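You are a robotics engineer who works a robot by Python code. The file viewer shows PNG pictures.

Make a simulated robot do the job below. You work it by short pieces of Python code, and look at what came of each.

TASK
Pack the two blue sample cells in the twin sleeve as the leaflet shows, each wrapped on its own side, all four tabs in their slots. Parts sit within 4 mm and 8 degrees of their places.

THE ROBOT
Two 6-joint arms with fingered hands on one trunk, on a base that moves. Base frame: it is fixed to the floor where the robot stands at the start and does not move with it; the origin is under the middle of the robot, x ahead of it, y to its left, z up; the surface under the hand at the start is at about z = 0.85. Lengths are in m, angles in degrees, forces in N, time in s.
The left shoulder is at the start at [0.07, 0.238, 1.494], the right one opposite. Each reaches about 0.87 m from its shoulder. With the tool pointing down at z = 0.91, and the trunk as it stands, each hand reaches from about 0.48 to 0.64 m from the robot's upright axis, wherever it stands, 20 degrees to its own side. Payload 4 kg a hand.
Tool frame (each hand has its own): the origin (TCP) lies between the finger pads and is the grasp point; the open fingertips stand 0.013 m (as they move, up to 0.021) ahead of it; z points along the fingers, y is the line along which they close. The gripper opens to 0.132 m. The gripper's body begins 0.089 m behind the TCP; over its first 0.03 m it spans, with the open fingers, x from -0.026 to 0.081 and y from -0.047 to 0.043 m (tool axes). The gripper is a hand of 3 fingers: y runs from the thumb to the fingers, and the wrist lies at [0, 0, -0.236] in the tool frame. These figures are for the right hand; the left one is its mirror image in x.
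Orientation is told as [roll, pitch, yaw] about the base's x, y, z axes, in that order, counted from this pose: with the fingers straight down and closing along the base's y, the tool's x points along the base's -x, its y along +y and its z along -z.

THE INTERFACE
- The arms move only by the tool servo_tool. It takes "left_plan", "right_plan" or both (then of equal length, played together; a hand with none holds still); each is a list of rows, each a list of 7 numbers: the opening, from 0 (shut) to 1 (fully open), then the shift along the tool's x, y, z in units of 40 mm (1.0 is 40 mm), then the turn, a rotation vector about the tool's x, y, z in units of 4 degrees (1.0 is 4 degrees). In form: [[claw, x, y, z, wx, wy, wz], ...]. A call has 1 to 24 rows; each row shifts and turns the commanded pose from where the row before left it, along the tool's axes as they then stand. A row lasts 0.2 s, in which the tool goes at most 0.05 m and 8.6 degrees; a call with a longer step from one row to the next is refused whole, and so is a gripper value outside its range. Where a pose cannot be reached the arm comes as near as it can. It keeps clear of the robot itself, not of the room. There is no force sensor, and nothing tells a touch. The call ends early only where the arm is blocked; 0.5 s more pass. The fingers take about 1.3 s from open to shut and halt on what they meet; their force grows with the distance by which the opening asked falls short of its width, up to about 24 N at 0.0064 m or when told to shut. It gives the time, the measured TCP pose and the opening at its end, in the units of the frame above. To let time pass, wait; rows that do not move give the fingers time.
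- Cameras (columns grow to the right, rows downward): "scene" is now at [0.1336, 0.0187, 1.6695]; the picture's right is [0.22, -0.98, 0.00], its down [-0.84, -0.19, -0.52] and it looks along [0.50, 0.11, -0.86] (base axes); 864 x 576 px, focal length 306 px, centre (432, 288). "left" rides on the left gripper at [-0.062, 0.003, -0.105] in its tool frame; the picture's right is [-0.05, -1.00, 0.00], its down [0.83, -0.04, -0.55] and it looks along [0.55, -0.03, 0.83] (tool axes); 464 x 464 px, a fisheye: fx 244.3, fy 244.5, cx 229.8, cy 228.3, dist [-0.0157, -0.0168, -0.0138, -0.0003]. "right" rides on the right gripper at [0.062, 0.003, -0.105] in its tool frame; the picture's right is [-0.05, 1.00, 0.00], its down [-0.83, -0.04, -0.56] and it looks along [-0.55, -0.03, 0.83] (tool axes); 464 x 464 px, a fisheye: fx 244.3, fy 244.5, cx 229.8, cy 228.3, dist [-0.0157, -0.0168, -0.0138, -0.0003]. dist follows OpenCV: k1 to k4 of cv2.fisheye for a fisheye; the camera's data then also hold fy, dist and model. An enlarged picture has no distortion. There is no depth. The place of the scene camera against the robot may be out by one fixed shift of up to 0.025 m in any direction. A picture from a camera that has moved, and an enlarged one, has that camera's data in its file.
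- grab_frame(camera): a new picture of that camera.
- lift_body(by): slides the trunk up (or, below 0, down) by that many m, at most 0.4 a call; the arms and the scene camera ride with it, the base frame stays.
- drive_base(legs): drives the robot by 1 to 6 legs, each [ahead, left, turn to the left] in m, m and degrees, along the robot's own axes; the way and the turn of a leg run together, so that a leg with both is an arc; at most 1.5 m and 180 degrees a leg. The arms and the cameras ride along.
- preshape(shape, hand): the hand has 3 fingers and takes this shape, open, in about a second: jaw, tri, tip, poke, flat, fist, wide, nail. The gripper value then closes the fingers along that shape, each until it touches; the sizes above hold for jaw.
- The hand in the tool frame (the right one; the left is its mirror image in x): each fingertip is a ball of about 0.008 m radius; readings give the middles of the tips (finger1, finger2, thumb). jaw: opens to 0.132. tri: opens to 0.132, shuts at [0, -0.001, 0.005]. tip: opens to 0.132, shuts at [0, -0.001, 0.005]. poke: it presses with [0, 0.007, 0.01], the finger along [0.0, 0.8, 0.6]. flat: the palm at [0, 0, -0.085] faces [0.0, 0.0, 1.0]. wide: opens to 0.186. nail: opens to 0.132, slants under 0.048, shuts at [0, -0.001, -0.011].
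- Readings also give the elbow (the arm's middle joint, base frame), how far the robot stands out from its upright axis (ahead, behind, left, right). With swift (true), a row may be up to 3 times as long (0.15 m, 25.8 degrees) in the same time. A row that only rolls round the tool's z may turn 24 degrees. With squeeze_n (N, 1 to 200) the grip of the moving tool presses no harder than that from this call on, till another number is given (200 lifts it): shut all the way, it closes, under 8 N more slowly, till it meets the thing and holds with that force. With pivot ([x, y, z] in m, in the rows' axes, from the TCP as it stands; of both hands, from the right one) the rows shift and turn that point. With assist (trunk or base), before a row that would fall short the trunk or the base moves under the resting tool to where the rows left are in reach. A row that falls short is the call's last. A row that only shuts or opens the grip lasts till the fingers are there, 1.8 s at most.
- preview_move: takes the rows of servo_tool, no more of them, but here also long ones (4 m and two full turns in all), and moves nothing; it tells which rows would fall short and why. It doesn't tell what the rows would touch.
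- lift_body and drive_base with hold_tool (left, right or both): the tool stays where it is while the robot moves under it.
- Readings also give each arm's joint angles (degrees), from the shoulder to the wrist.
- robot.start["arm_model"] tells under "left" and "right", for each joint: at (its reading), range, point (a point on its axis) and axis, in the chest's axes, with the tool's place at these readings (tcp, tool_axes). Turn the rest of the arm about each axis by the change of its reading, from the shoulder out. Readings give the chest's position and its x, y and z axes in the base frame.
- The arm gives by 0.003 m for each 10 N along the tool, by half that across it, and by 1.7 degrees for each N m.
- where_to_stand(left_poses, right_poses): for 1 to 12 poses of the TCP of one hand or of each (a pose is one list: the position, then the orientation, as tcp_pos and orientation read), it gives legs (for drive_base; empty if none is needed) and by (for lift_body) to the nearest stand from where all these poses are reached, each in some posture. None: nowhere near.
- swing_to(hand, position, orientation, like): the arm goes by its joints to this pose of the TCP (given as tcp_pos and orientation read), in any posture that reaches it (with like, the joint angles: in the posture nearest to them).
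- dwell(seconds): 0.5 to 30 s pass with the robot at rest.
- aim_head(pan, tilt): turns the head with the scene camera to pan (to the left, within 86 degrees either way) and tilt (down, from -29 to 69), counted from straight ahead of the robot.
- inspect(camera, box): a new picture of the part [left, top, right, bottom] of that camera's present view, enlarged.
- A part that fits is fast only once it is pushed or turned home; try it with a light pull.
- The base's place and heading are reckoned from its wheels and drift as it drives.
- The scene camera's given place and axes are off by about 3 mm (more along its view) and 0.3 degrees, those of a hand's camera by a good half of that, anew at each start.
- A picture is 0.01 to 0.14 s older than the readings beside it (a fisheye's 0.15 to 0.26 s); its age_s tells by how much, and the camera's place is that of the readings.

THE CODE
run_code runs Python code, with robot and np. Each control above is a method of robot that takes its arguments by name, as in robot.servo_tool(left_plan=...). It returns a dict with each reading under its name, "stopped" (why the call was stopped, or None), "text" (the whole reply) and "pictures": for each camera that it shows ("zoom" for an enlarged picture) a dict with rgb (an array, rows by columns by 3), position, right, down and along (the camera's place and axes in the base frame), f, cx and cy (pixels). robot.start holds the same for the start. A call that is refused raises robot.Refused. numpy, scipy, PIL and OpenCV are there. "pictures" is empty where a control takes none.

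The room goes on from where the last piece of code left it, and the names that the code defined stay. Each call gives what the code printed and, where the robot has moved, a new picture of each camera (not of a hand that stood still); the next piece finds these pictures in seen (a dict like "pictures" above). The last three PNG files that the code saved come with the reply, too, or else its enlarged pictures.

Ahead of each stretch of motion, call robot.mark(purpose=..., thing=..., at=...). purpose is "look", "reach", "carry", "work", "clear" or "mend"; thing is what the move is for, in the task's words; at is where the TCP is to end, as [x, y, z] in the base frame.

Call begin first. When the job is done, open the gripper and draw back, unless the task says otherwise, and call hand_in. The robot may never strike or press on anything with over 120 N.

Request:
begin()

```text
The code runs in /workdir/runs/start0.
clock: 0.0
left_tcp_pos: [0.4316, 0.2851, 1.0473]
left_orientation: [0.0, 0.1, 0.1]
left_grip_width: 0.132
left_shape: jaw
left_fingertips: [[-0.0116, 0.0737, 0.0051], [0.0117, 0.074, 0.0051], [-0.0007, -0.0745, 0.0039]]
left_joint angles: [5.3, 11.1, 0.0, 109.1, 12.1, -113.9, 94.0]
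left_elbow: [0.1317, 0.301, 1.1855]
right_tcp_pos: [0.6232, -0.1025, 1.1169]
right_orientation: [0.0, 0.2, 0.0]
right_grip_width: 0.1319
right_shape: jaw
right_fingertips: [[0.0121, 0.0743, 0.0052], [-0.0112, 0.0735, 0.0051], [0.0004, -0.0745, 0.0043]]
right_joint angles: [45.9, -15.4, 0.0, 58.4, -11.0, -105.0, -81.7]
right_elbow: [0.3134, -0.151, 1.2991]
trunk travel left (down, up): [-0.94, 0.0]
robot x, y, heading: [-0.0003, 0.0006, -0.1]
stands out: [0.666, 0.235, 0.369, 0.304]
chest position: [0.0042, 0.0002, 1.4929]
chest axes: [[1.0, 0.0, -0.0027], [0.0, 1.0, -0.0006], [0.0027, 0.0006, 1.0]]
head pan, tilt: [12.6, 58.7]
at 0 s; pictures: scene, right, left
```

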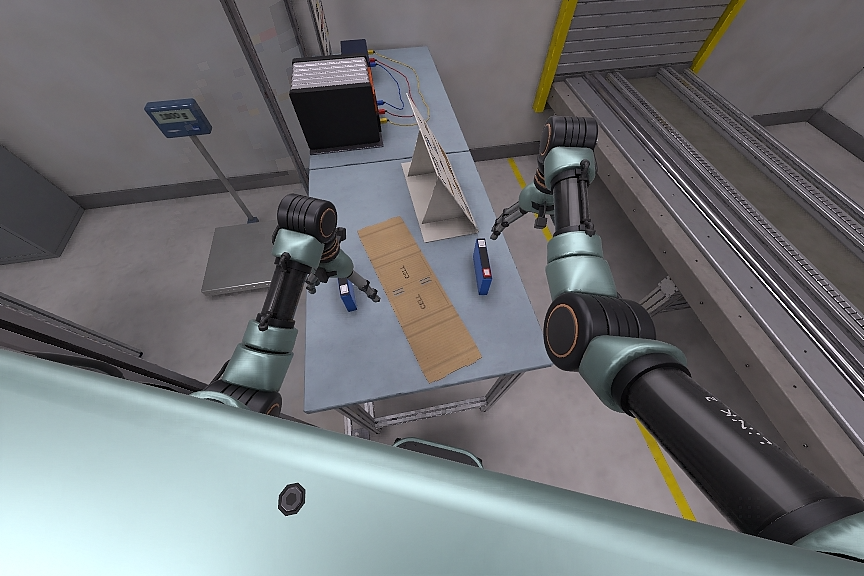

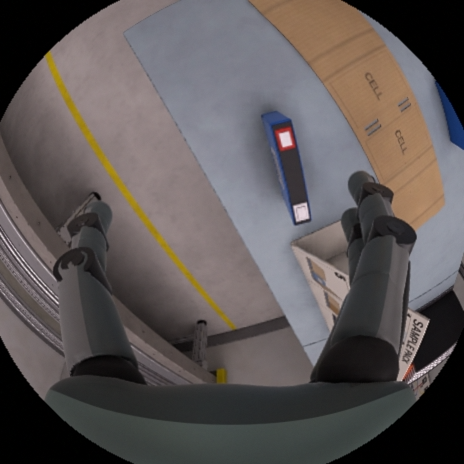

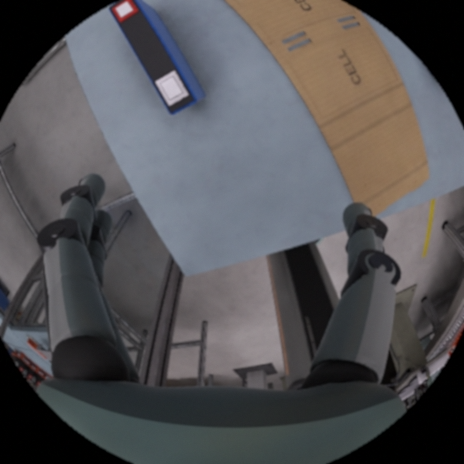

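```python
from PIL import Image
print(robot.start.keys())
for k,v in robot.start['pictures'].items():
    print(k,{a:(b if a!='rgb' else b.shape) for a,b in v.items()})
print(robot.start['arm_model'])
r=robot.inspect(camera='scene',box=[330,200,510,390]); Image.fromarray(r['pictures']['zoom']['rgb']).save('a.png')
print(r['text'])
r=robot.inspect(camera='scene',box=[380,80,500,250]); Image.fromarray(r['pictures']['zoom']['rgb']).save('b.png')
r=robot.inspect(camera='right',box=[280,220,440,400]); Image.fromarray(r['pictures']['zoom']['rgb']).save('c.png')
```

```text
dict_keys(['stopped', 'text', 'clock', 'left_tcp_pos', 'left_orientation', 'left_grip_width', 'left_shape', 'left_fingertips', 'left_joint angles', 'left_elbow', 'right_tcp_pos', 'right_orientation', 'right_grip_width', 'right_shape', 'right_fingertips', 'right_joint angles', 'right_elbow', 'trunk travel left (down, up)', 'robot x, y, heading', 'stands out', 'chest position', 'chest axes', 'head pan, tilt', 'pictures', 'arm_model'])
scene {'position': array([0.1336, 0.0187, 1.6695]), 'right': array([ 0.2187, -0.9758,  0.    ]), 'down': array([-0.8356, -0.1872, -0.5165]), 'along': array([ 0.504 ,  0.1129, -0.8563]), 'f': 305.5, 'cx': 432.0, 'cy': 288.0, 'age_s': 0.104, 'rgb': (576, 864, 3)}
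right {'position': array([ 0.5628, -0.0978,  1.222 ]), 'right': array([ 5.260e-02,  9.986e-01, -8.000e-04]), 'down': array([ 0.8316, -0.0433,  0.5537]), 'along': array([ 0.5529, -0.0298, -0.8327]), 'f': 244.3, 'cx': 229.8, 'cy': 228.3, 'fy': 244.5, 'dist': array([-0.0157, -0.0168, -0.0138, -0.0003]), 'model': 'fisheye', 'age_s': 0.191, 'rgb': (464, 464, 3)}
left {'position': array([0.4941, 0.2886, 1.1536]), 'right': array([ 0.0504, -0.9988, -0.    ]), 'down': array([-0.8286, -0.0419,  0.5583]), 'along': array([-0.5576, -0.0282, -0.8297]), 'f': 244.3, 'cx': 229.8, 'cy': 228.3, 'fy': 244.5, 'dist': array([-0.0157, -0.0168, -0.0138, -0.0003]), 'model': 'fisheye', 'age_s': 0.248, 'rgb': (464, 464, 3)}
{'left': {'at': [5.33, 11.1, 0.0, 109.09, 12.11, -113.93, 93.95], 'range': [[-66.0, 170.0], [-23.0, 147.0], [0.0, 0.0], [2.0, 144.0], [-164.0, 164.0], [-115.0, 115.0], [-172.0, 172.0]], 'point': [[0.0659, 0.1669, 0.0007], [0.0659, 0.2367, 0.0008], [0.0749, 0.2553, -0.0931], [0.1257, 0.2986, -0.3094], [0.23, 0.2977, -0.2948], [0.4252, 0.2842, -0.2069], [0.4255, 0.2842, -0.2619]], 'axis': [[0.0, -1.0, -0.0006], [0.9954, -0.0001, 0.0955], [0.0, 0.0, 0.0], [0.0184, -0.9812, -0.1923], [-0.9101, 0.0632, -0.4096], [-0.0689, -0.9976, -0.0009], [-0.0045, -0.0006, 1.0]], 'slides': [False, False, False, False, False, False, False], 'tcp': [0.4263, 0.2843, -0.4432], 'tool_axes': [[-1.0, 0.0, -0.0045], [0.0, 1.0, 0.0006], [0.0045, 0.0006, -1.0]]}, 'right': {'at': [45.88, -15.38, 0.0, 58.42, -11.02, -104.98, -81.7], 'range': [[-66.0, 170.0], [-23.0, 147.0], [0.0, 0.0], [2.0, 144.0], [-164.0, 164.0], [-115.0, 115.0], [-172.0, 172.0]], 'point': [[0.0659, -0.1688, 0.0005], [0.0659, -0.2386, 0.0005], [0.1326, -0.2131, -0.0639], [0.3091, -0.1535, -0.1925], [0.4123, -0.1327, -0.1943], [0.6171, -0.1029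, -0.138], [0.6174, -0.1029, -0.193]], 'axis': [[0.0, -1.0, -0.0006], [-0.6942, 0.0005, -0.7198], [0.0, 0.0, 0.0], [0.1909, -0.9641, -0.1848], [0.9548, 0.1388, 0.2627], [0.1439, -0.9896, -0.0003], [0.0043, 0.0009, -1.0]], 'slides': [False, False, False, False, False, False, False], 'tcp': [0.6182, -0.1027, -0.3743], 'tool_axes': [[-1.0, 0.0004, -0.0043], [0.0004, 1.0, 0.0009], [0.0043, 0.0009, -1.0]]}}
3.03 times; it has an f, cx and cy of its own
at 0 s; pictures: a.png, b.png, c.png
```

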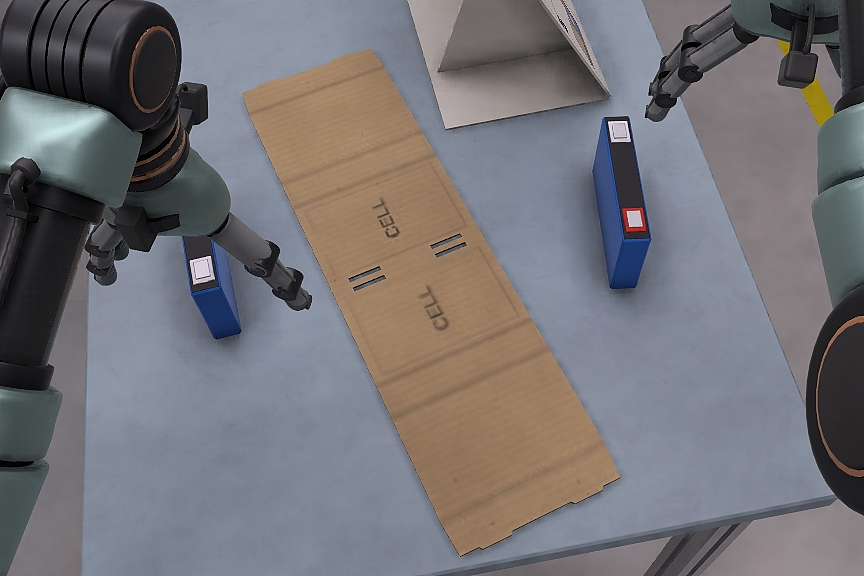

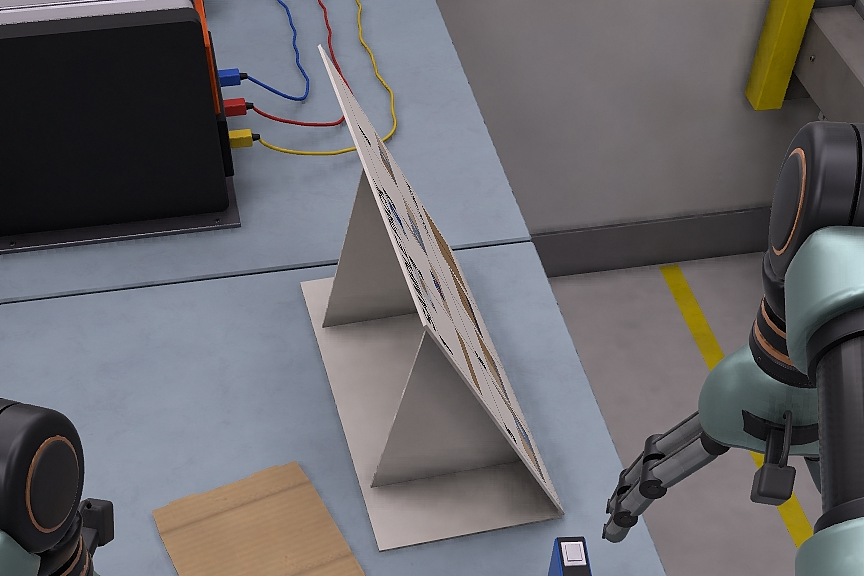

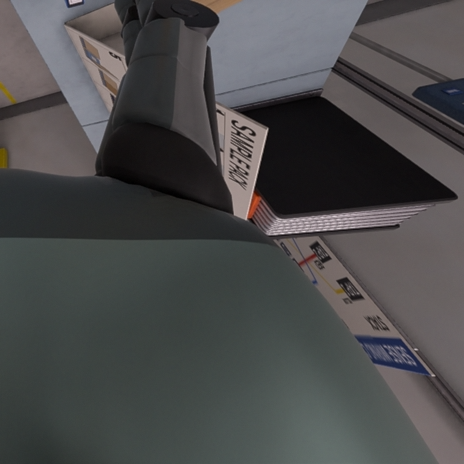

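```python
import cv2
from scipy.spatial.transform import Rotation as R
np.set_printoptions(precision=4,suppress=True)
def ray(p,u,v):
    if p.get('model')=='fisheye':
        K=np.array([[p['f'],0,p['cx']],[0,p['fy'],p['cy']],[0,0,1.]])
        x,y=cv2.fisheye.undistortPoints(np.array([[[u,v]]],float),K,np.array(p['dist'],float))[0,0]
    else:
        x=(u-p['cx'])/p['f']; y=(v-p['cy'])/p.get('fy',p['f'])
    d=np.array(p['right'])*x+np.array(p['down'])*y+np.array(p['along'])
    return d/np.linalg.norm(d)
def onz(p,u,v,z=0.85):
    d=ray(p,u,v); o=np.array(p['position']); return o+d*(z-o[2])/d[2]
def proj(p,X):
    X=np.atleast_2d(np.array(X,float))-np.array(p['position'])
    c=np.stack([X@p['right'],X@p['down'],X@p['along']],1)
    if p.get('model')=='fisheye':
        r=np.hypot(c[:,0],c[:,1]); th=np.arctan2(r,c[:,2]); k=p['dist']
        td=th*(1+k[0]*th**2+k[1]*th**4+k[2]*th**6+k[3]*th**8)
        return np.stack([p['cx']+p['f']*td*c[:,0]/r,p['cy']+p['fy']*td*c[:,1]/r],1)
    return np.stack([p['cx']+p['f']*c[:,0]/c[:,2],p['cy']+p.get('fy',p['f'])*c[:,1]/c[:,2]],1)
def tri(obs):
    A=np.zeros((3,3));b=np.zeros(3)
    for p,u,v in obs:
        d=ray(p,u,v);M=np.eye(3)-np.outer(d,d);A+=M;b+=M@np.array(p['position'])
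    X=np.linalg.solve(A,b)
    return X,[float(np.linalg.norm(np.cross(X-p['position'],ray(p,u,v)))) for p,u,v in obs]
def zoom(cam,box,name=None):
    z=robot.inspect(camera=cam,box=[int(b) for b in box])['pictures']['zoom']
    if name: Image.fromarray(z['rgb']).save(name)
    return z
S0=robot.start['pictures']['scene'];R0=robot.start['pictures']['right'];L0=robot.start['pictures']['left']
za=zoom('scene',[330,200,510,390])
for n,(u,v) in dict(c1=(243,94),c2=(372,49),c3=(620,479),c4=(460,555),s1=(367,279),s2=(448,246),cellRb=(622,288),cellLb=(228,337),stand1=(446,128),stand2=(610,97)).items():
    print(n,onz(za,u,v))
for n,(u,v) in dict(t1=(304,412),t2=(549,366),t3=(427,46),t4=(310,170),t5=(469,150)).items():
    print(n,onz(S0,u,v))
for n,(u,v) in dict(y1=(693,520),y2=(510,160),conv1=(864,440),conv2=(550,100),leg=(665,290),wall=(500,158)).items():
    print(n,onz(S0,u,v,0),onz(S0,u,v,0.8))
print(tri([(S0,549,366),(R0,124,33)]))
print(tri([(S0,304,412),(L0,187,275)]))
zb=zoom('scene',[400,0,864,400],'a.png')
zb=zoom('right',[0,0,464,464],'b.png')
```

```text
c1 [0.7878 0.4342 0.85  ]
c2 [0.8894 0.307  0.85  ]
c3 [ 0.4265 -0.0567  0.85  ]
c4 [0.3286 0.0699 0.85  ]
s1 [0.579 0.225 0.85 ]
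s2 [0.6361 0.1532 0.85  ]
cellRb [ 0.6256 -0.0315  0.85  ]
cellLb [0.4849 0.3409 0.85  ]
stand1 [0.7901 0.1918 0.85  ]
stand2 [0.8768 0.0166 0.85  ]
t1 [0.1899 0.3614 0.85  ]
t2 [ 0.4441 -0.2372  0.85  ]
t3 [2.2638 0.5266 0.85  ]
t4 [1.0562 0.736  0.85  ]
t5 [1.3279 0.123  0.85  ]
y1 [ 0.2089 -1.1352  0.    ] [ 0.1728 -0.5823  0.8   ]
y2 [ 2.5077 -0.1321  0.    ] [ 1.37   -0.0598  0.8   ]
conv1 [ 0.7297 -2.0209  0.    ] [ 0.4441 -1.0436  0.8   ]
conv2 [ 3.5525 -0.4427  0.    ] [ 1.9142 -0.2216  0.8   ]
leg [ 1.4257 -1.2097  0.    ] [ 0.8065 -0.6211  0.8   ]
wall [ 2.5158 -0.0459  0.    ] [ 1.3743 -0.015   0.8   ]
(array([ 0.4435, -0.2431,  0.8572]), [0.007891927820341852, 0.00789192782034175])
(array([0.1903, 0.3529, 0.8563]), [0.005482459788805998, 0.005482459788806056])
at 0 s; pictures: a.png, b.png
```

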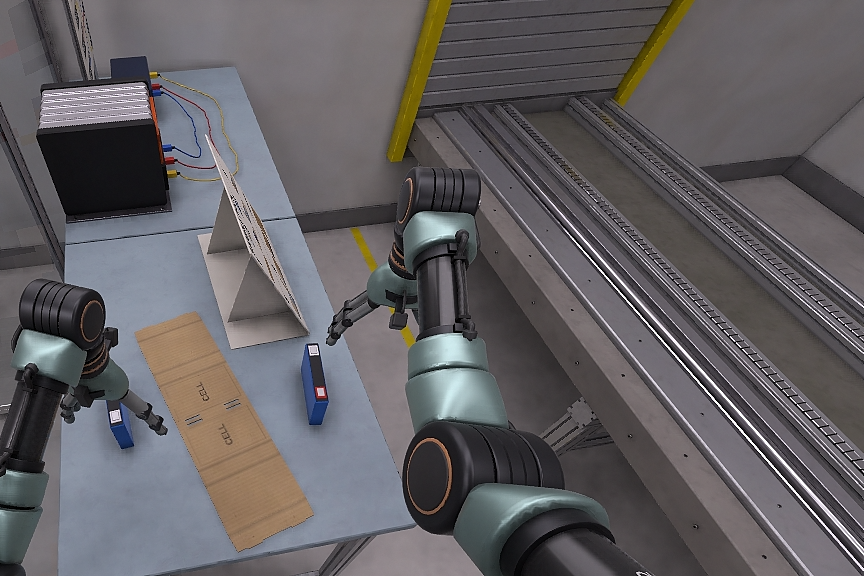

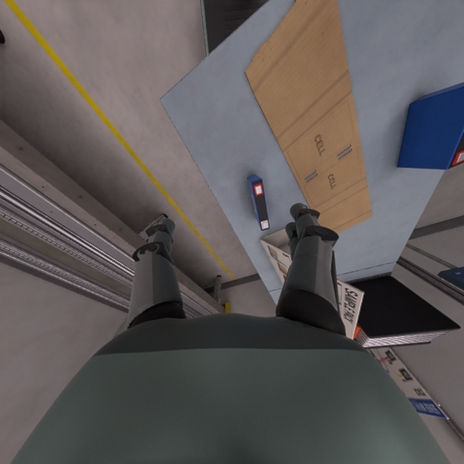

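```python
z1=zoom('scene',[390,320,500,394],'a.png')
z2=zoom('scene',[345,205,435,265],'b.png')
z3=zoom('left',[300,100,450,250],'c.png')
print(z1['f'],z2['f'],z3['f'])
```

```text
2377.9 2932.7 203.7
at 0 s; pictures: a.png, b.png, c.png
```

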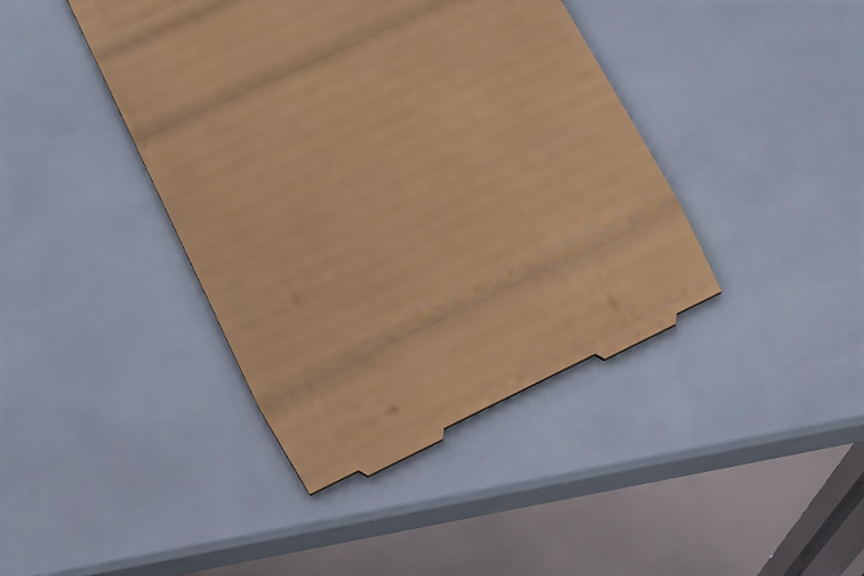

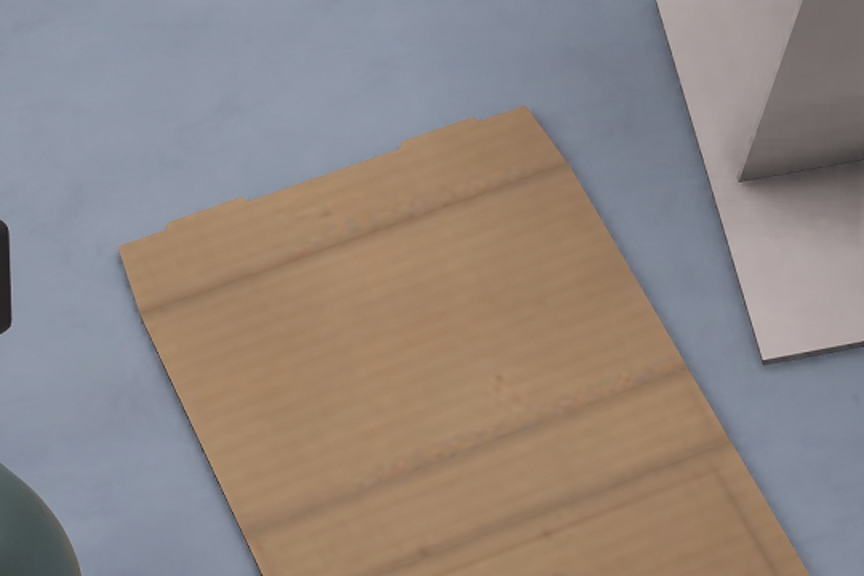

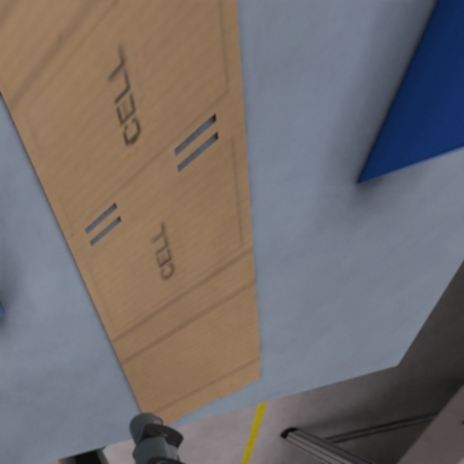

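```python
z4=zoom('right',[230,100,360,230],'a.png')
z5=zoom('right',[280,225,370,345],'b.png')
z6=zoom('left',[240,0,400,120],'c.png')
```

```text
at 0 s; pictures: a.png, b.png, c.png
```

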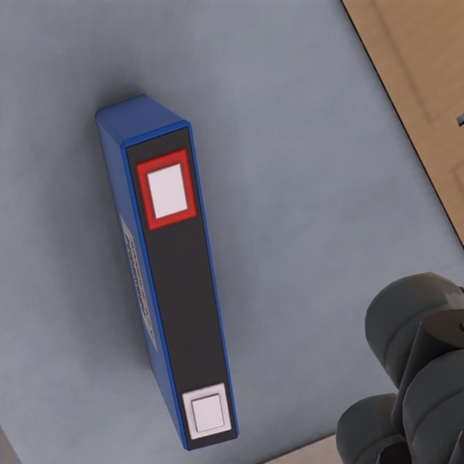

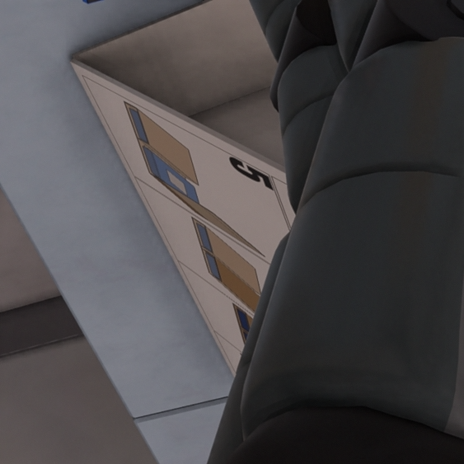

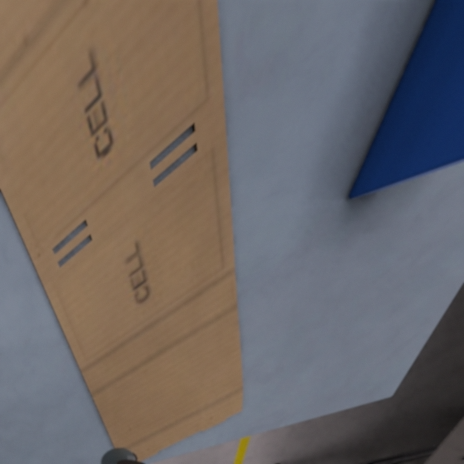

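```python
def rectify(p,o,ex,ey,xr,yr,res=0.0005):
    xs=np.arange(xr[0],xr[1],res); ys=np.arange(yr[1],yr[0],-res)
    X,Y=np.meshgrid(xs,ys)
    P=np.array(o)+X[...,None]*np.array(ex)+Y[...,None]*np.array(ey)
    uv=proj(p,P.reshape(-1,3)).reshape(X.shape+(2,)).astype(np.float32)
    return cv2.remap(p['rgb'],uv[...,0],uv[...,1],cv2.INTER_CUBIC)
def grid(im,xr,yr,res,step=0.02):
    im=np.ascontiguousarray(im.copy())
    for x in np.arange(np.ceil(xr[0]/step)*step,xr[1],step):
        u=int(round((x-xr[0])/res)); cv2.line(im,(u,0),(u,8),(255,255,0),1); cv2.putText(im,str(int(round(x*1000))),(u-12,20),0,0.35,(255,255,0),1)
    for y in np.arange(np.ceil(yr[0]/step)*step,yr[1],step):
        v=int(round((yr[1]-y)/res)); cv2.line(im,(0,v),(8,v),(255,255,0),1); cv2.putText(im,str(int(round(y*1000))),(10,v+4),0,0.35,(255,255,0),1)
    return im
a=np.radians(38.3); ex=np.array([np.cos(a),np.sin(a),0]); ey=np.array([-np.sin(a),np.cos(a),0])
o=np.array([0.6075,0.189,0.853])
im=rectify(za,o,ex,ey,(-0.32,0.32),(-0.11,0.11))
g=cv2.convertScaleAbs(im,alpha=1.8,beta=-110)
Image.fromarray(grid(g,(-0.32,0.32),(-0.11,0.11),0.0005)).save('a.png')
z7=zoom('scene',[450,230,520,300],'b.png')
z8=zoom('left',[100,0,220,120],'c.png')
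```

```text
at 0 s; pictures: a.png, b.png, c.png
```

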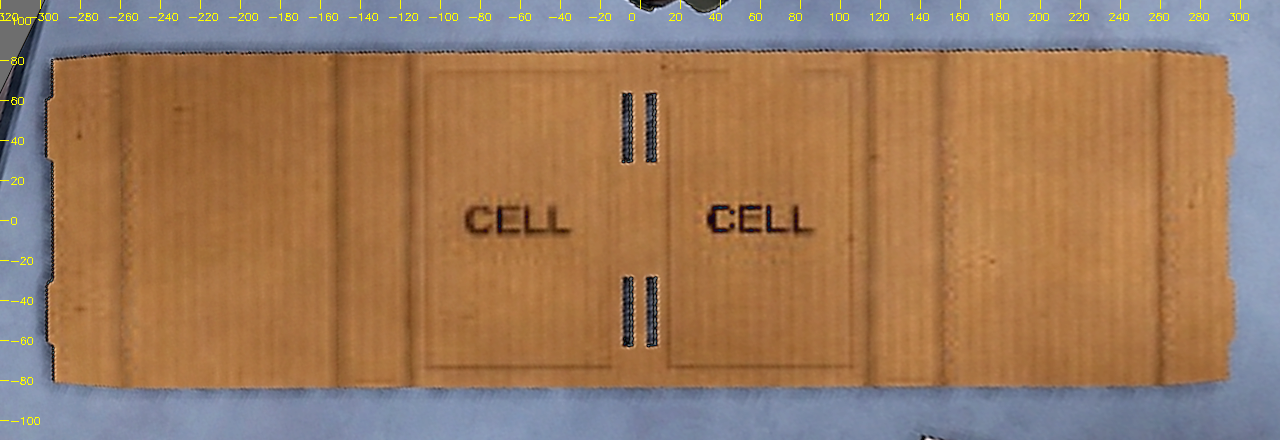

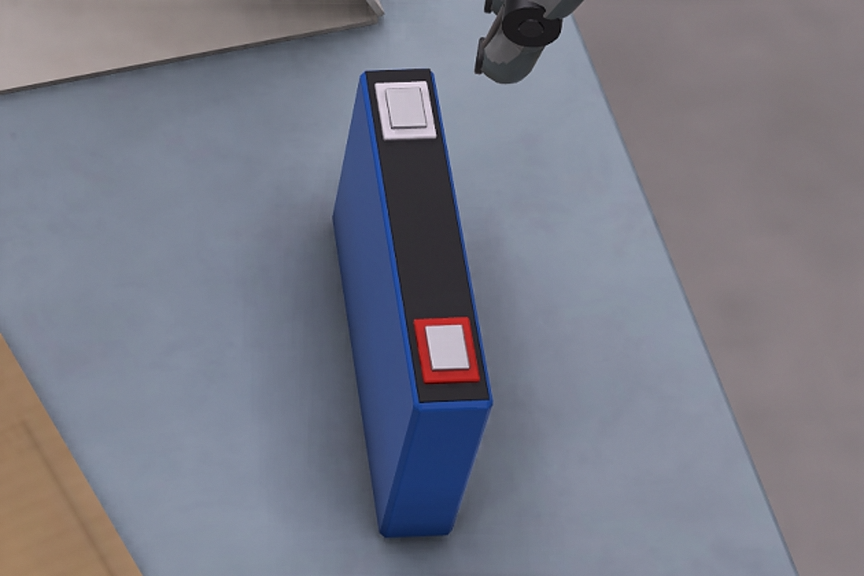

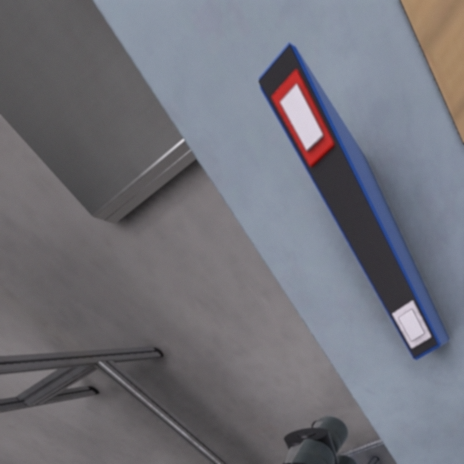

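```python
zl=zoom('scene',[380,80,500,250]); zr=zoom('right',[280,220,440,400])
print('leaf top near',tri([(zl,427,325),(zr,268,128)]))
print('leaf bot near',tri([(zl,563,515),(z5,72,62)]))
# right cell top corners
for a_,b_ in [((413,406),(192,122)),((493,403),(121,145)),((362,70),(240,437)),((433,68),(185,451))]:
    print('Rcell',tri([(z7,*a_),(z4,*b_)]), onz(z7,*a_,z=0.941), onz(z4,*b_,z=0.941))
for b_ in [(258,81),(292,42),(414,360),(447,342)]:
    print('Lcell',onz(z8,*b_,z=0.941))
for b_ in [(190,293),(221,287)]:
    print('Lcell s',onz(za,*b_,z=0.941))
AM=robot.start['arm_model']
def Rori(o): return R.from_euler('xyz',o,degrees=True).as_matrix()@np.diag([-1.,1,-1])
def oriR(M): return R.from_matrix(M@np.diag([-1.,1,-1])).as_euler('xyz',degrees=True)
def fk(h,q,full=False):
    m=AM[h]; Rr=np.eye(3); t=np.zeros(3); pts=[]; axs=[]
    for i in range(7):
        ax=np.array(m['axis'][i]); p=np.array(m['point'][i])
        pts.append(Rr@p+t); axs.append(Rr@ax)
        if np.linalg.norm(ax)<0.5: continue
        Q=R.from_rotvec(ax/np.linalg.norm(ax)*np.radians(q[i]-m['at'][i])).as_matrix()
        t=Rr@(p-Q@p)+t; Rr=Rr@Q
    T=np.array(m['tool_axes']).T
    if full: return Rr@np.array(m['tcp'])+t,Rr@T,np.array(pts),np.array(axs)
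    return Rr@np.array(m['tcp'])+t,Rr@T
def ik(h,P,M,q0,chest,iters=60):
    cp,cR=chest; P=cR.T@(np.array(P)-cp); M=cR.T@M
    q=np.array(q0,float); rg=np.array(AM[h]['range'])
    for it in range(iters):
        p,T,pts,axs=fk(h,q,True)
        e=np.r_[P-p,0.2*R.from_matrix(M@T.T).as_rotvec()]
        if np.linalg.norm(e)<1e-4: break
        J=np.vstack([np.cross(axs,p-pts).T,0.2*axs.T])
        dq=J.T@np.linalg.solve(J@J.T+1e-4*np.eye(6),e)
        dq*=min(1,0.35/max(1e-9,np.abs(dq).max()))
        q=np.clip(q+np.degrees(dq),rg[:,0],rg[:,1])
    return q,np.linalg.norm(e[:3]),np.degrees(np.linalg.norm(e[3:])/0.2)
ST=dict(robot.start)
def chest_of(s): return np.array(s['chest position']),np.array(s['chest axes']).T
def chest_at(x,y,hd,z=1.4929):
    Q=R.from_euler('z',hd,degrees=True).as_matrix(); return np.array([x,y,z])+Q@np.array([0.004,0,0]),Q
for h in ('left','right'):
    print(ik(h,ST[h+'_tcp_pos'],Rori(ST[h+'_orientation']),ST[h+'_joint angles'],chest_of(ST)))
```

```text
leaf top near (array([0.8029, 0.1536, 1.1129]), [0.007396277232593502, 0.007396277232594056])
leaf bot near (array([0.8745, 0.0138, 0.839 ]), [0.009498940742946705, 0.009498940742946866])
Rcell (array([ 0.6052, -0.0251,  0.9576]), [0.00826217688258839, 0.008262176882588419]) [ 0.6218 -0.0191  0.941 ] [ 0.6034 -0.0284  0.941 ]
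Rcell (array([ 0.6098, -0.0507,  0.9629]), [0.0078038093438357855, 0.00780380934383587]) [ 0.629  -0.0459  0.941 ] [ 0.6099 -0.0544  0.941 ]
Rcell (array([0.7545, 0.0156, 0.9407]), [0.010154322066947651, 0.010154322066947441]) [0.7665 0.0198 0.941 ] [0.7434 0.009  0.941 ]
Rcell (array([ 0.7612, -0.0105,  0.9409]), [0.010247418767070018, 0.010247418767069914]) [ 0.7733 -0.0061  0.941 ] [ 0.7502 -0.0168  0.941 ]
Lcell [0.5951 0.4077 0.941 ]
Lcell [0.607  0.3853 0.941 ]
Lcell [0.4663 0.3384 0.941 ]
Lcell [0.4811 0.3098 0.941 ]
Lcell s [0.4804 0.3541 0.941 ]
Lcell s [0.4924 0.329  0.941 ]
(array([   5.8007,   11.1125,    0.    ,  108.3038,   12.1011, -113.8301,
         93.8947]), np.float64(2.1054924553536732e-05), np.float64(0.0026408480275098576))
(array([  46.6075,  -15.2391,    0.    ,   57.1405,  -10.7198, -104.7131,
        -81.5102]), np.float64(6.620125619418125e-05), np.float64(0.008066188652603822))
at 0 s; pictures: 016_zoom.png, 017_zoom.png
```

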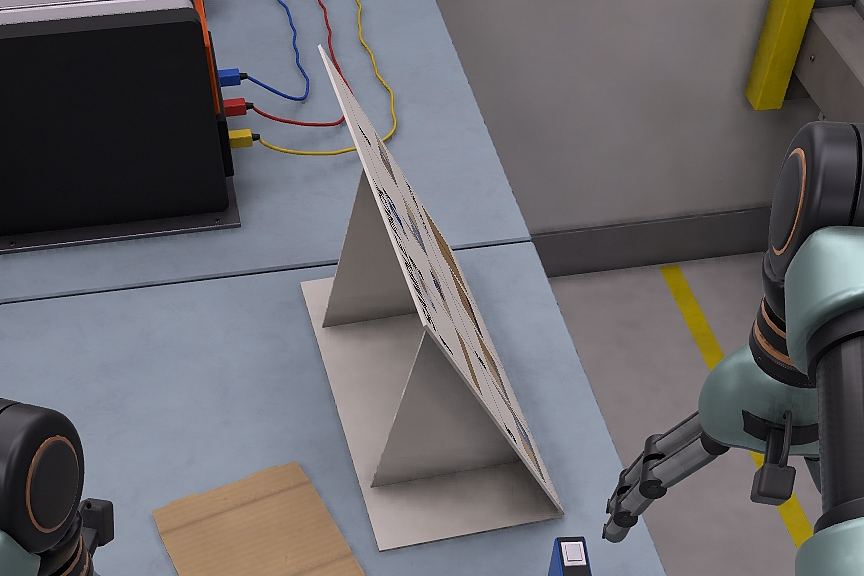

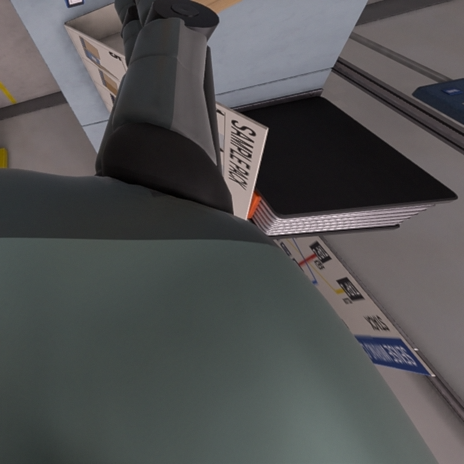

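```python
from scipy.spatial.transform import Slerp
CMD={h:(np.array(ST[h+'_tcp_pos']),Rori(ST[h+'_orientation']),1.0) for h in ('left','right')}
def upd(r):
    for k,v in r.items():
        if k not in('pictures',): ST[k]=v
    return r
def meas(h): return np.array(ST[h+'_tcp_pos']),Rori(ST[h+'_orientation'])
def sync(h=None):
    for k in ([h] if h else ('left','right')): CMD[k]=(*meas(k),CMD[k][2])
def frame(z,y):
    z=np.array(z,float);z/=np.linalg.norm(z);y=np.array(y,float);y=y-z*(y@z);y/=np.linalg.norm(y)
    return np.stack([np.cross(y,z),y,z],1)
def az_tilt(az,tilt):
    a,t=np.radians([az,tilt]); return frame([np.sin(t)*np.cos(a),np.sin(t)*np.sin(a),-np.cos(t)],[-np.sin(a),np.cos(a),0])
def seg(p0,p1,n=None,dl=0.04,da=7.0):
    (P0,M0,g0),(P1,M1,g1)=p0,p1
    rv=R.from_matrix(M0.T@M1).as_rotvec()
    if n is None: n=max(1,int(np.ceil(max(np.linalg.norm(np.array(P1)-P0)/dl,np.degrees(np.linalg.norm(rv))/da))))
    return [(P0+(np.array(P1)-P0)*k/n,M0@R.from_rotvec(rv*k/n).as_matrix(),g0+(g1-g0)*k/n) for k in range(1,n+1)]
def path(start,wps,dl=0.04,da=7.0):
    out=[];c=start
    for w in wps:
        w3=(np.array(w[0],float),w[1],w[2]); out+=seg(c,w3,dl=(w[3] if len(w)>3 else dl),da=(w[4] if len(w)>4 else da)); c=w3
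    return out
def rows_of(start,poses):
    rows=[];P,M,_=start
    for P1,M1,g in poses:
        rows.append([float(np.clip(g,0,1))]+list(map(float,M.T@(P1-P)/0.04))+list(map(float,np.degrees(R.from_matrix(M.T@M1).as_rotvec())/4))); P,M=P1,M1
    return rows
def check(h,poses,chest=None,q=None,verbose=True):
    chest=chest or chest_of(ST); q=np.array(ST[h+'_joint angles'] if q is None else q); worst=0; Q=[]
    for P,M,g in poses:
        q2,e,a=ik(h,P,M,q,chest); worst=max(worst,e+a*0.003); q=q2; Q.append(q)
    Q=np.array(Q)
    if verbose: print(h,'worst',round(worst,4),'min',Q.min(0).round(),'max',Q.max(0).round(),'maxstep',np.abs(np.diff(Q,axis=0)).max().round() if len(Q)>1 else 0)
    return worst,Q
def play(left=None,right=None,**kw):
    pl={h:list(p) for h,p in (('left',left),('right',right)) if p}
    n=max(len(p) for p in pl.values())
    for h in pl: pl[h]+= [pl[h][-1]]*(n-len(pl[h]))
    i=0
    while i<n:
        m=min(24,n-i); args={h+'_plan':rows_of(CMD[h],pl[h][i:i+m]) for h in pl}
        r=upd(robot.servo_tool(**args,**kw))
        for h in pl: CMD[h]=pl[h][i+m-1]
        i+=m
        if r['stopped']:
            print('STOPPED',r['stopped']); print(r['text']); 
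            for h in pl: sync(h)
            break
    for h in pl:
        P,M=meas(h); print(h,'at',P,'err mm',((P-CMD[h][0])*1000).round(1),'deg',np.degrees(R.from_matrix(M@CMD[h][1].T).as_rotvec()).round(1),'grip',ST[h+'_grip_width'],'t',ST['clock'])
    return r
ps=path(CMD['right'],[((0.68,-0.21,1.11),az_tilt(58,30),1.0)])
check('right',ps)
print(robot.preview_move(right_plan=rows_of(CMD['right'],ps))['text'])
```

```text
right worst 0.0 min [  39.  -14.    0.   60.   -9. -103. -150.] max [ 45.   8.   0.  69.  33. -87. -88.] maxstep 8.0
every row is in reach
right fingertips at the last pose, as now bent (base frame): [[0.613, -0.177, 1.1], [0.624, -0.159, 1.112], [0.744, -0.248, 1.107]]
at 0 s; pictures: scene
```

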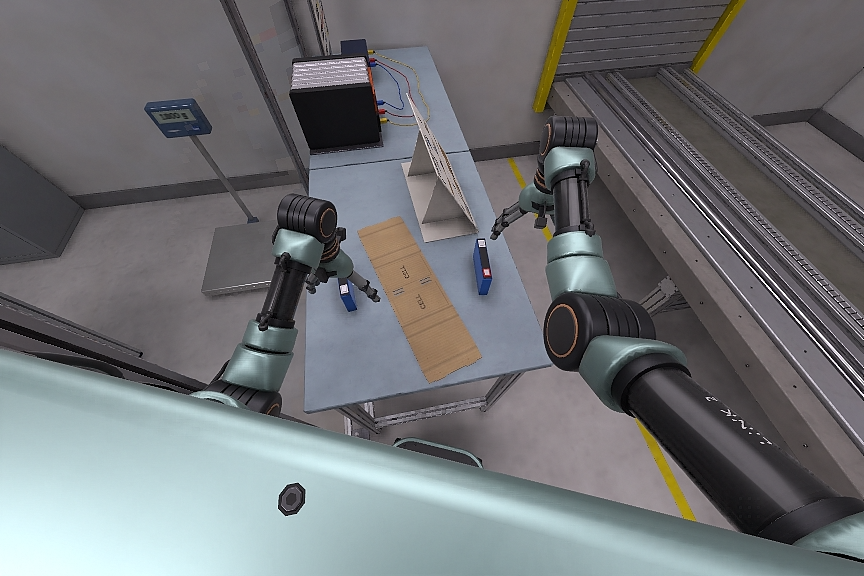

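```python
tp=(0.675,-0.205,1.11)
robot.mark(purpose='look',thing='leaflet',at=list(tp))
ps=path(CMD['right'],[(tp,az_tilt(52,28),1.0)],da=7.5)
r=play(right=ps)
print(r['text'])
R1=robot.grab_frame(camera='right')['pictures']['right']
Image.fromarray(R1['rgb']).save('a.png')
```

```text
right at [ 0.6764 -0.2032  1.1102] err mm [1.4 1.8 0.2] deg [ 0.2 -0.1 -0.2] grip 0.1319 t 2.7
clock: 2.7
left_tcp_pos: [0.4318, 0.2847, 1.0474]
left_orientation: [0.0, 0.1, 0.1]
left_grip_width: 0.132
left_shape: jaw
left_fingertips: [[-0.0116, 0.0737, 0.0051], [0.0117, 0.074, 0.0051], [-0.0007, -0.0745, 0.0039]]
left_joint angles: [5.4, 11.2, 0.0, 109.0, 12.3, -113.9, 94.0]
left_elbow: [0.132, 0.3002, 1.1836]
right_tcp_pos: [0.6764, -0.2032, 1.1102]
right_orientation: [0.0, -28.2, 51.8]
right_grip_width: 0.1319
right_shape: jaw
right_fingertips: [[0.0121, 0.0743, 0.0052], [-0.0112, 0.0735, 0.0051], [0.0004, -0.0745, 0.0043]]
right_joint angles: [38.5, 6.5, 0.0, 67.2, 27.8, -88.5, -141.6]
right_elbow: [0.2907, -0.2715, 1.2645]
right joints allow a turn about the tool's z of: [310.0, -30.0]
trunk travel left (down, up): [-0.94, 0.0]
robot x, y, heading: [-0.0003, 0.0006, -0.1]
stands out: [0.751, 0.235, 0.369, 0.341]
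chest position: [0.0045, -0.0006, 1.4957]
chest axes: [[1.0, 0.0, -0.0027], [0.0, 1.0, 0.0002], [0.0027, -0.0002, 1.0]]
head pan, tilt: [12.6, 58.7]
at 3 s; pictures: scene, right, a.png
```

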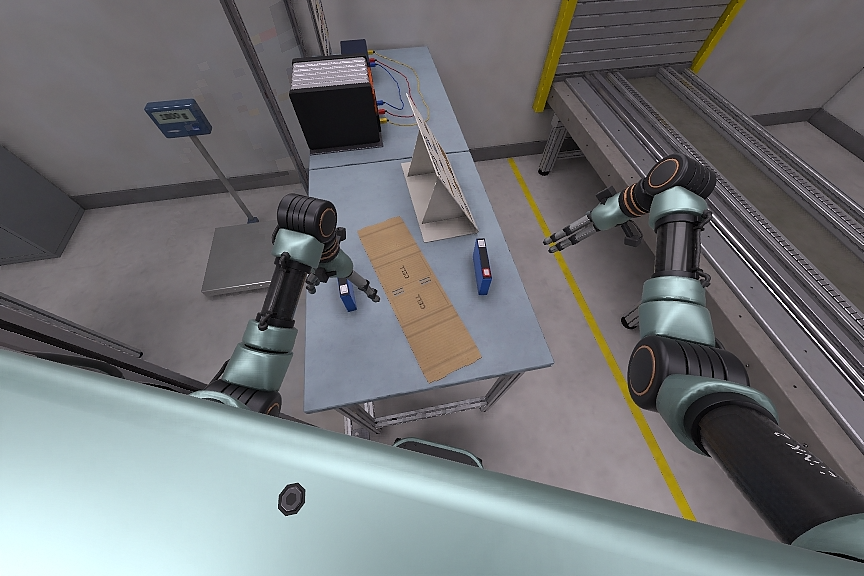

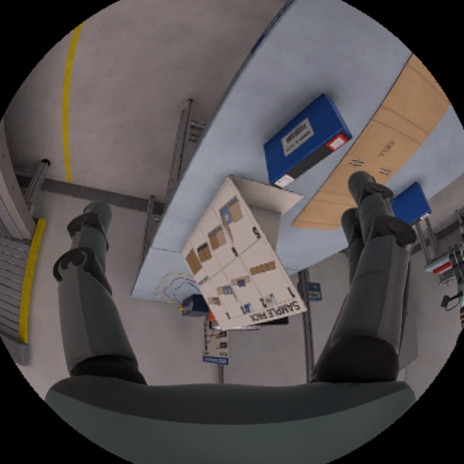

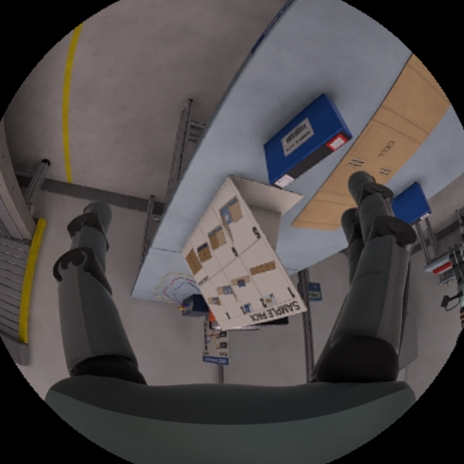

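```python
R1=seen['right']
zz=zoom('right',[165,170,335,340],'a.png')
# leaflet plane from its corners
cs=np.array([[229,176],[182,252],[221,330],[306,311]],float)
tiles=[]
for x in (175,215,250):
    for y in (168,215,262):
        tiles.append(zoom('right',[x,y,x+70,y+70]))
BL=onz(R1,229,176,0.856); BR=onz(R1,182,252,0.856); print(BL,BR)
TL,e=tri([(R1,306,311),(zr,268,128)]); print(TL,e)
exl=(BR-BL); W=np.linalg.norm(exl); exl/=W; eyl=TL-BL; eyl-=exl*(eyl@exl); H=np.linalg.norm(eyl); eyl/=H; print(W,H)
def mosaic(tiles,o,ex,ey,xr,yr,res):
    xs=np.arange(xr[0],xr[1],res); ys=np.arange(yr[1],yr[0],-res); X,Y=np.meshgrid(xs,ys)
    P=(np.array(o)+X[...,None]*np.array(ex)+Y[...,None]*np.array(ey)).reshape(-1,3)
    acc=np.zeros(X.shape+(3,));w=np.zeros(X.shape)+1e-6
    for p in tiles:
        uv=proj(p,P).reshape(X.shape+(2,)).astype(np.float32); h_,w_=p['rgb'].shape[:2]
        k=np.clip(np.minimum(np.minimum(uv[...,0],w_-1-uv[...,0]),np.minimum(uv[...,1],h_-1-uv[...,1])),0,30)
        acc+=cv2.remap(p['rgb'],uv[...,0],uv[...,1],cv2.INTER_CUBIC)*k[...,None]; w+=k
    return np.clip(acc/w[...,None],0,255).astype(np.uint8)
im=mosaic(tiles,BL,exl,eyl,(-0.01,W+0.02),(-0.01,H+0.02),0.0003)
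Image.fromarray(im).save('b.png'); LEAF=im
```

```text
[0.8458 0.0023 0.856 ] [1.2153 0.187  0.856 ]
[0.7871 0.1433 1.1135] [0.0004455011710190173, 0.0004455011710186993]
0.41309066264353805 0.2992247406529416
at 3 s; pictures: a.png, b.png
```

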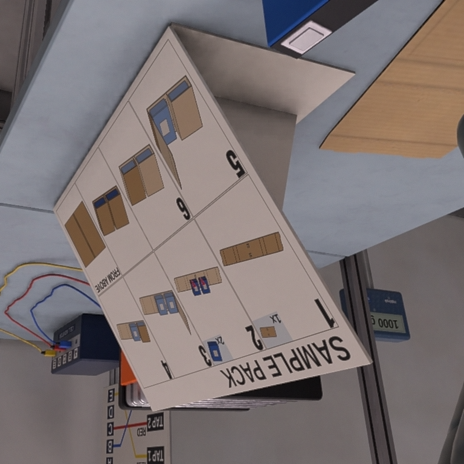

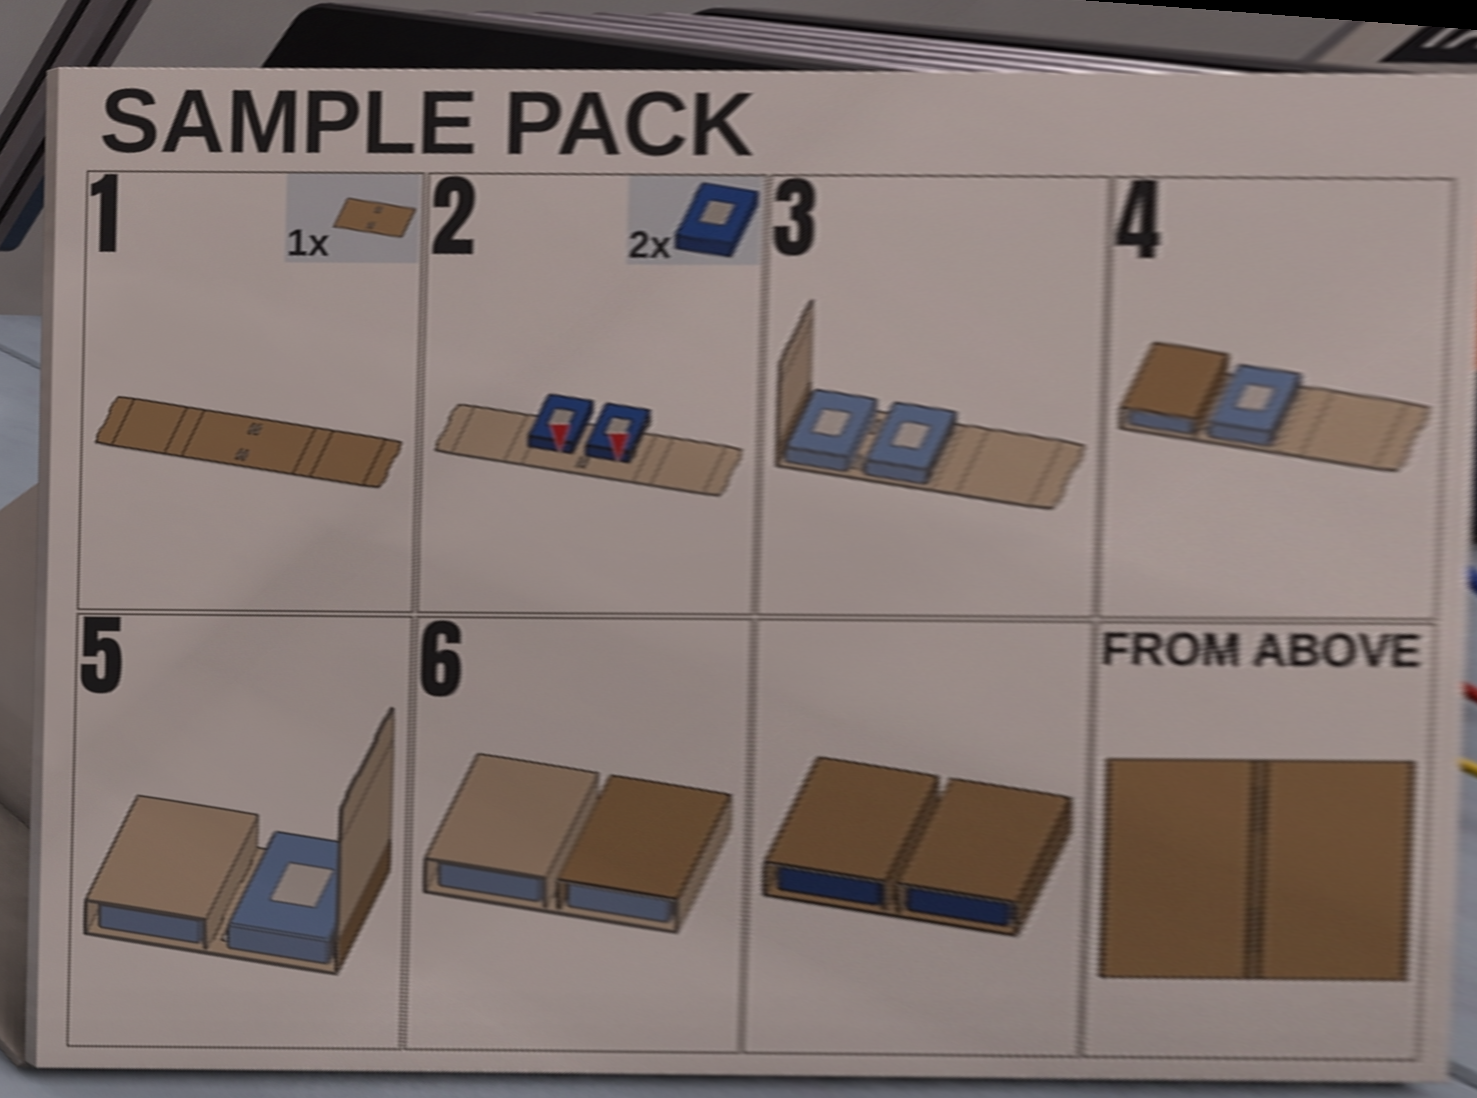

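```python
t2=[zoom('right',[x,y,x+40,y+40]) for x in (205,230) for y in (265,290)]+[zoom('right',[215,190,260,245])]
im=mosaic(t2,BL,exl,eyl,(0.10,0.33),(0.15,0.28),0.00018)
Image.fromarray(cv2.convertScaleAbs(im,alpha=1.6,beta=0)).save('a.png')
z9=zoom('right',[280,165,360,245],'b.png')
z10=zoom('right',[255,85,365,195],'c.png')
```

```text
at 3 s; pictures: a.png, b.png, c.png
```

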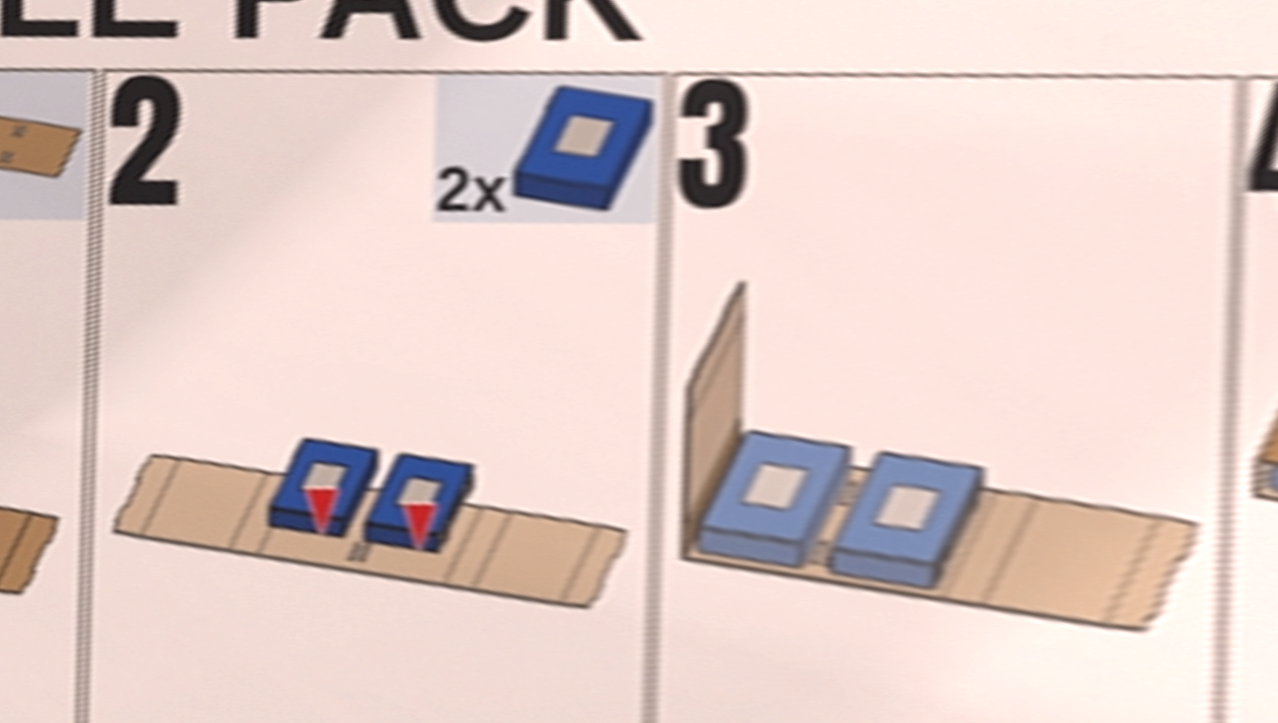

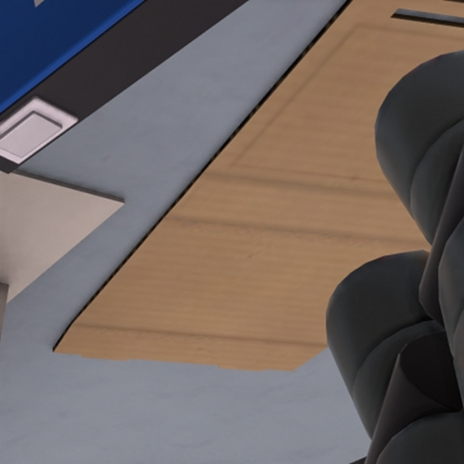

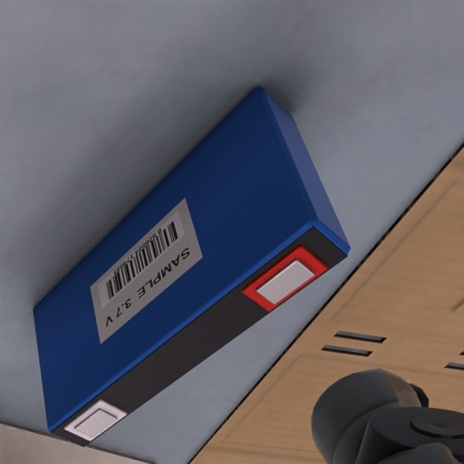

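```python
t3=t2+tiles
ims=[mosaic(t2,BL,exl,eyl,(0.135,0.195),(0.165,0.205),0.0001),mosaic(t2,BL,exl,eyl,(0.17,0.23),(0.225,0.265),0.0001)]
ims2=[mosaic(t3,BL,exl,eyl,(0.215,0.275),(0.16,0.20),0.0001),mosaic(t3,BL,exl,eyl,(0.32,0.38),(0.175,0.215),0.0001)]
im=np.vstack([np.hstack([i[:400,:600] for i in ims]),np.hstack([i[:400,:600] for i in ims2])])
Image.fromarray((255*(im/255.)**0.6).astype(np.uint8)).save('a.png')
c0=onz(z10,261,87,0.85); c1=onz(z10,34,306,0.85); print(c0,c1,np.linalg.norm(c1-c0))
e=(c1-c0)/np.linalg.norm(c1-c0)
im=rectify(z10,c0,e,np.array([0,0,1.]),(-0.01,0.16),(-0.01,0.11),0.00025)
Image.fromarray(grid(im,(-0.01,0.16),(-0.01,0.11),0.00025,0.01)).save('b.png')
z11=zoom('right',[385,165,445,235],'c.png')
```

```text
[ 0.6074 -0.0523  0.85  ] [ 0.7474 -0.0168  0.85  ] 0.14440044456359027
at 3 s; pictures: a.png, b.png, c.png
```

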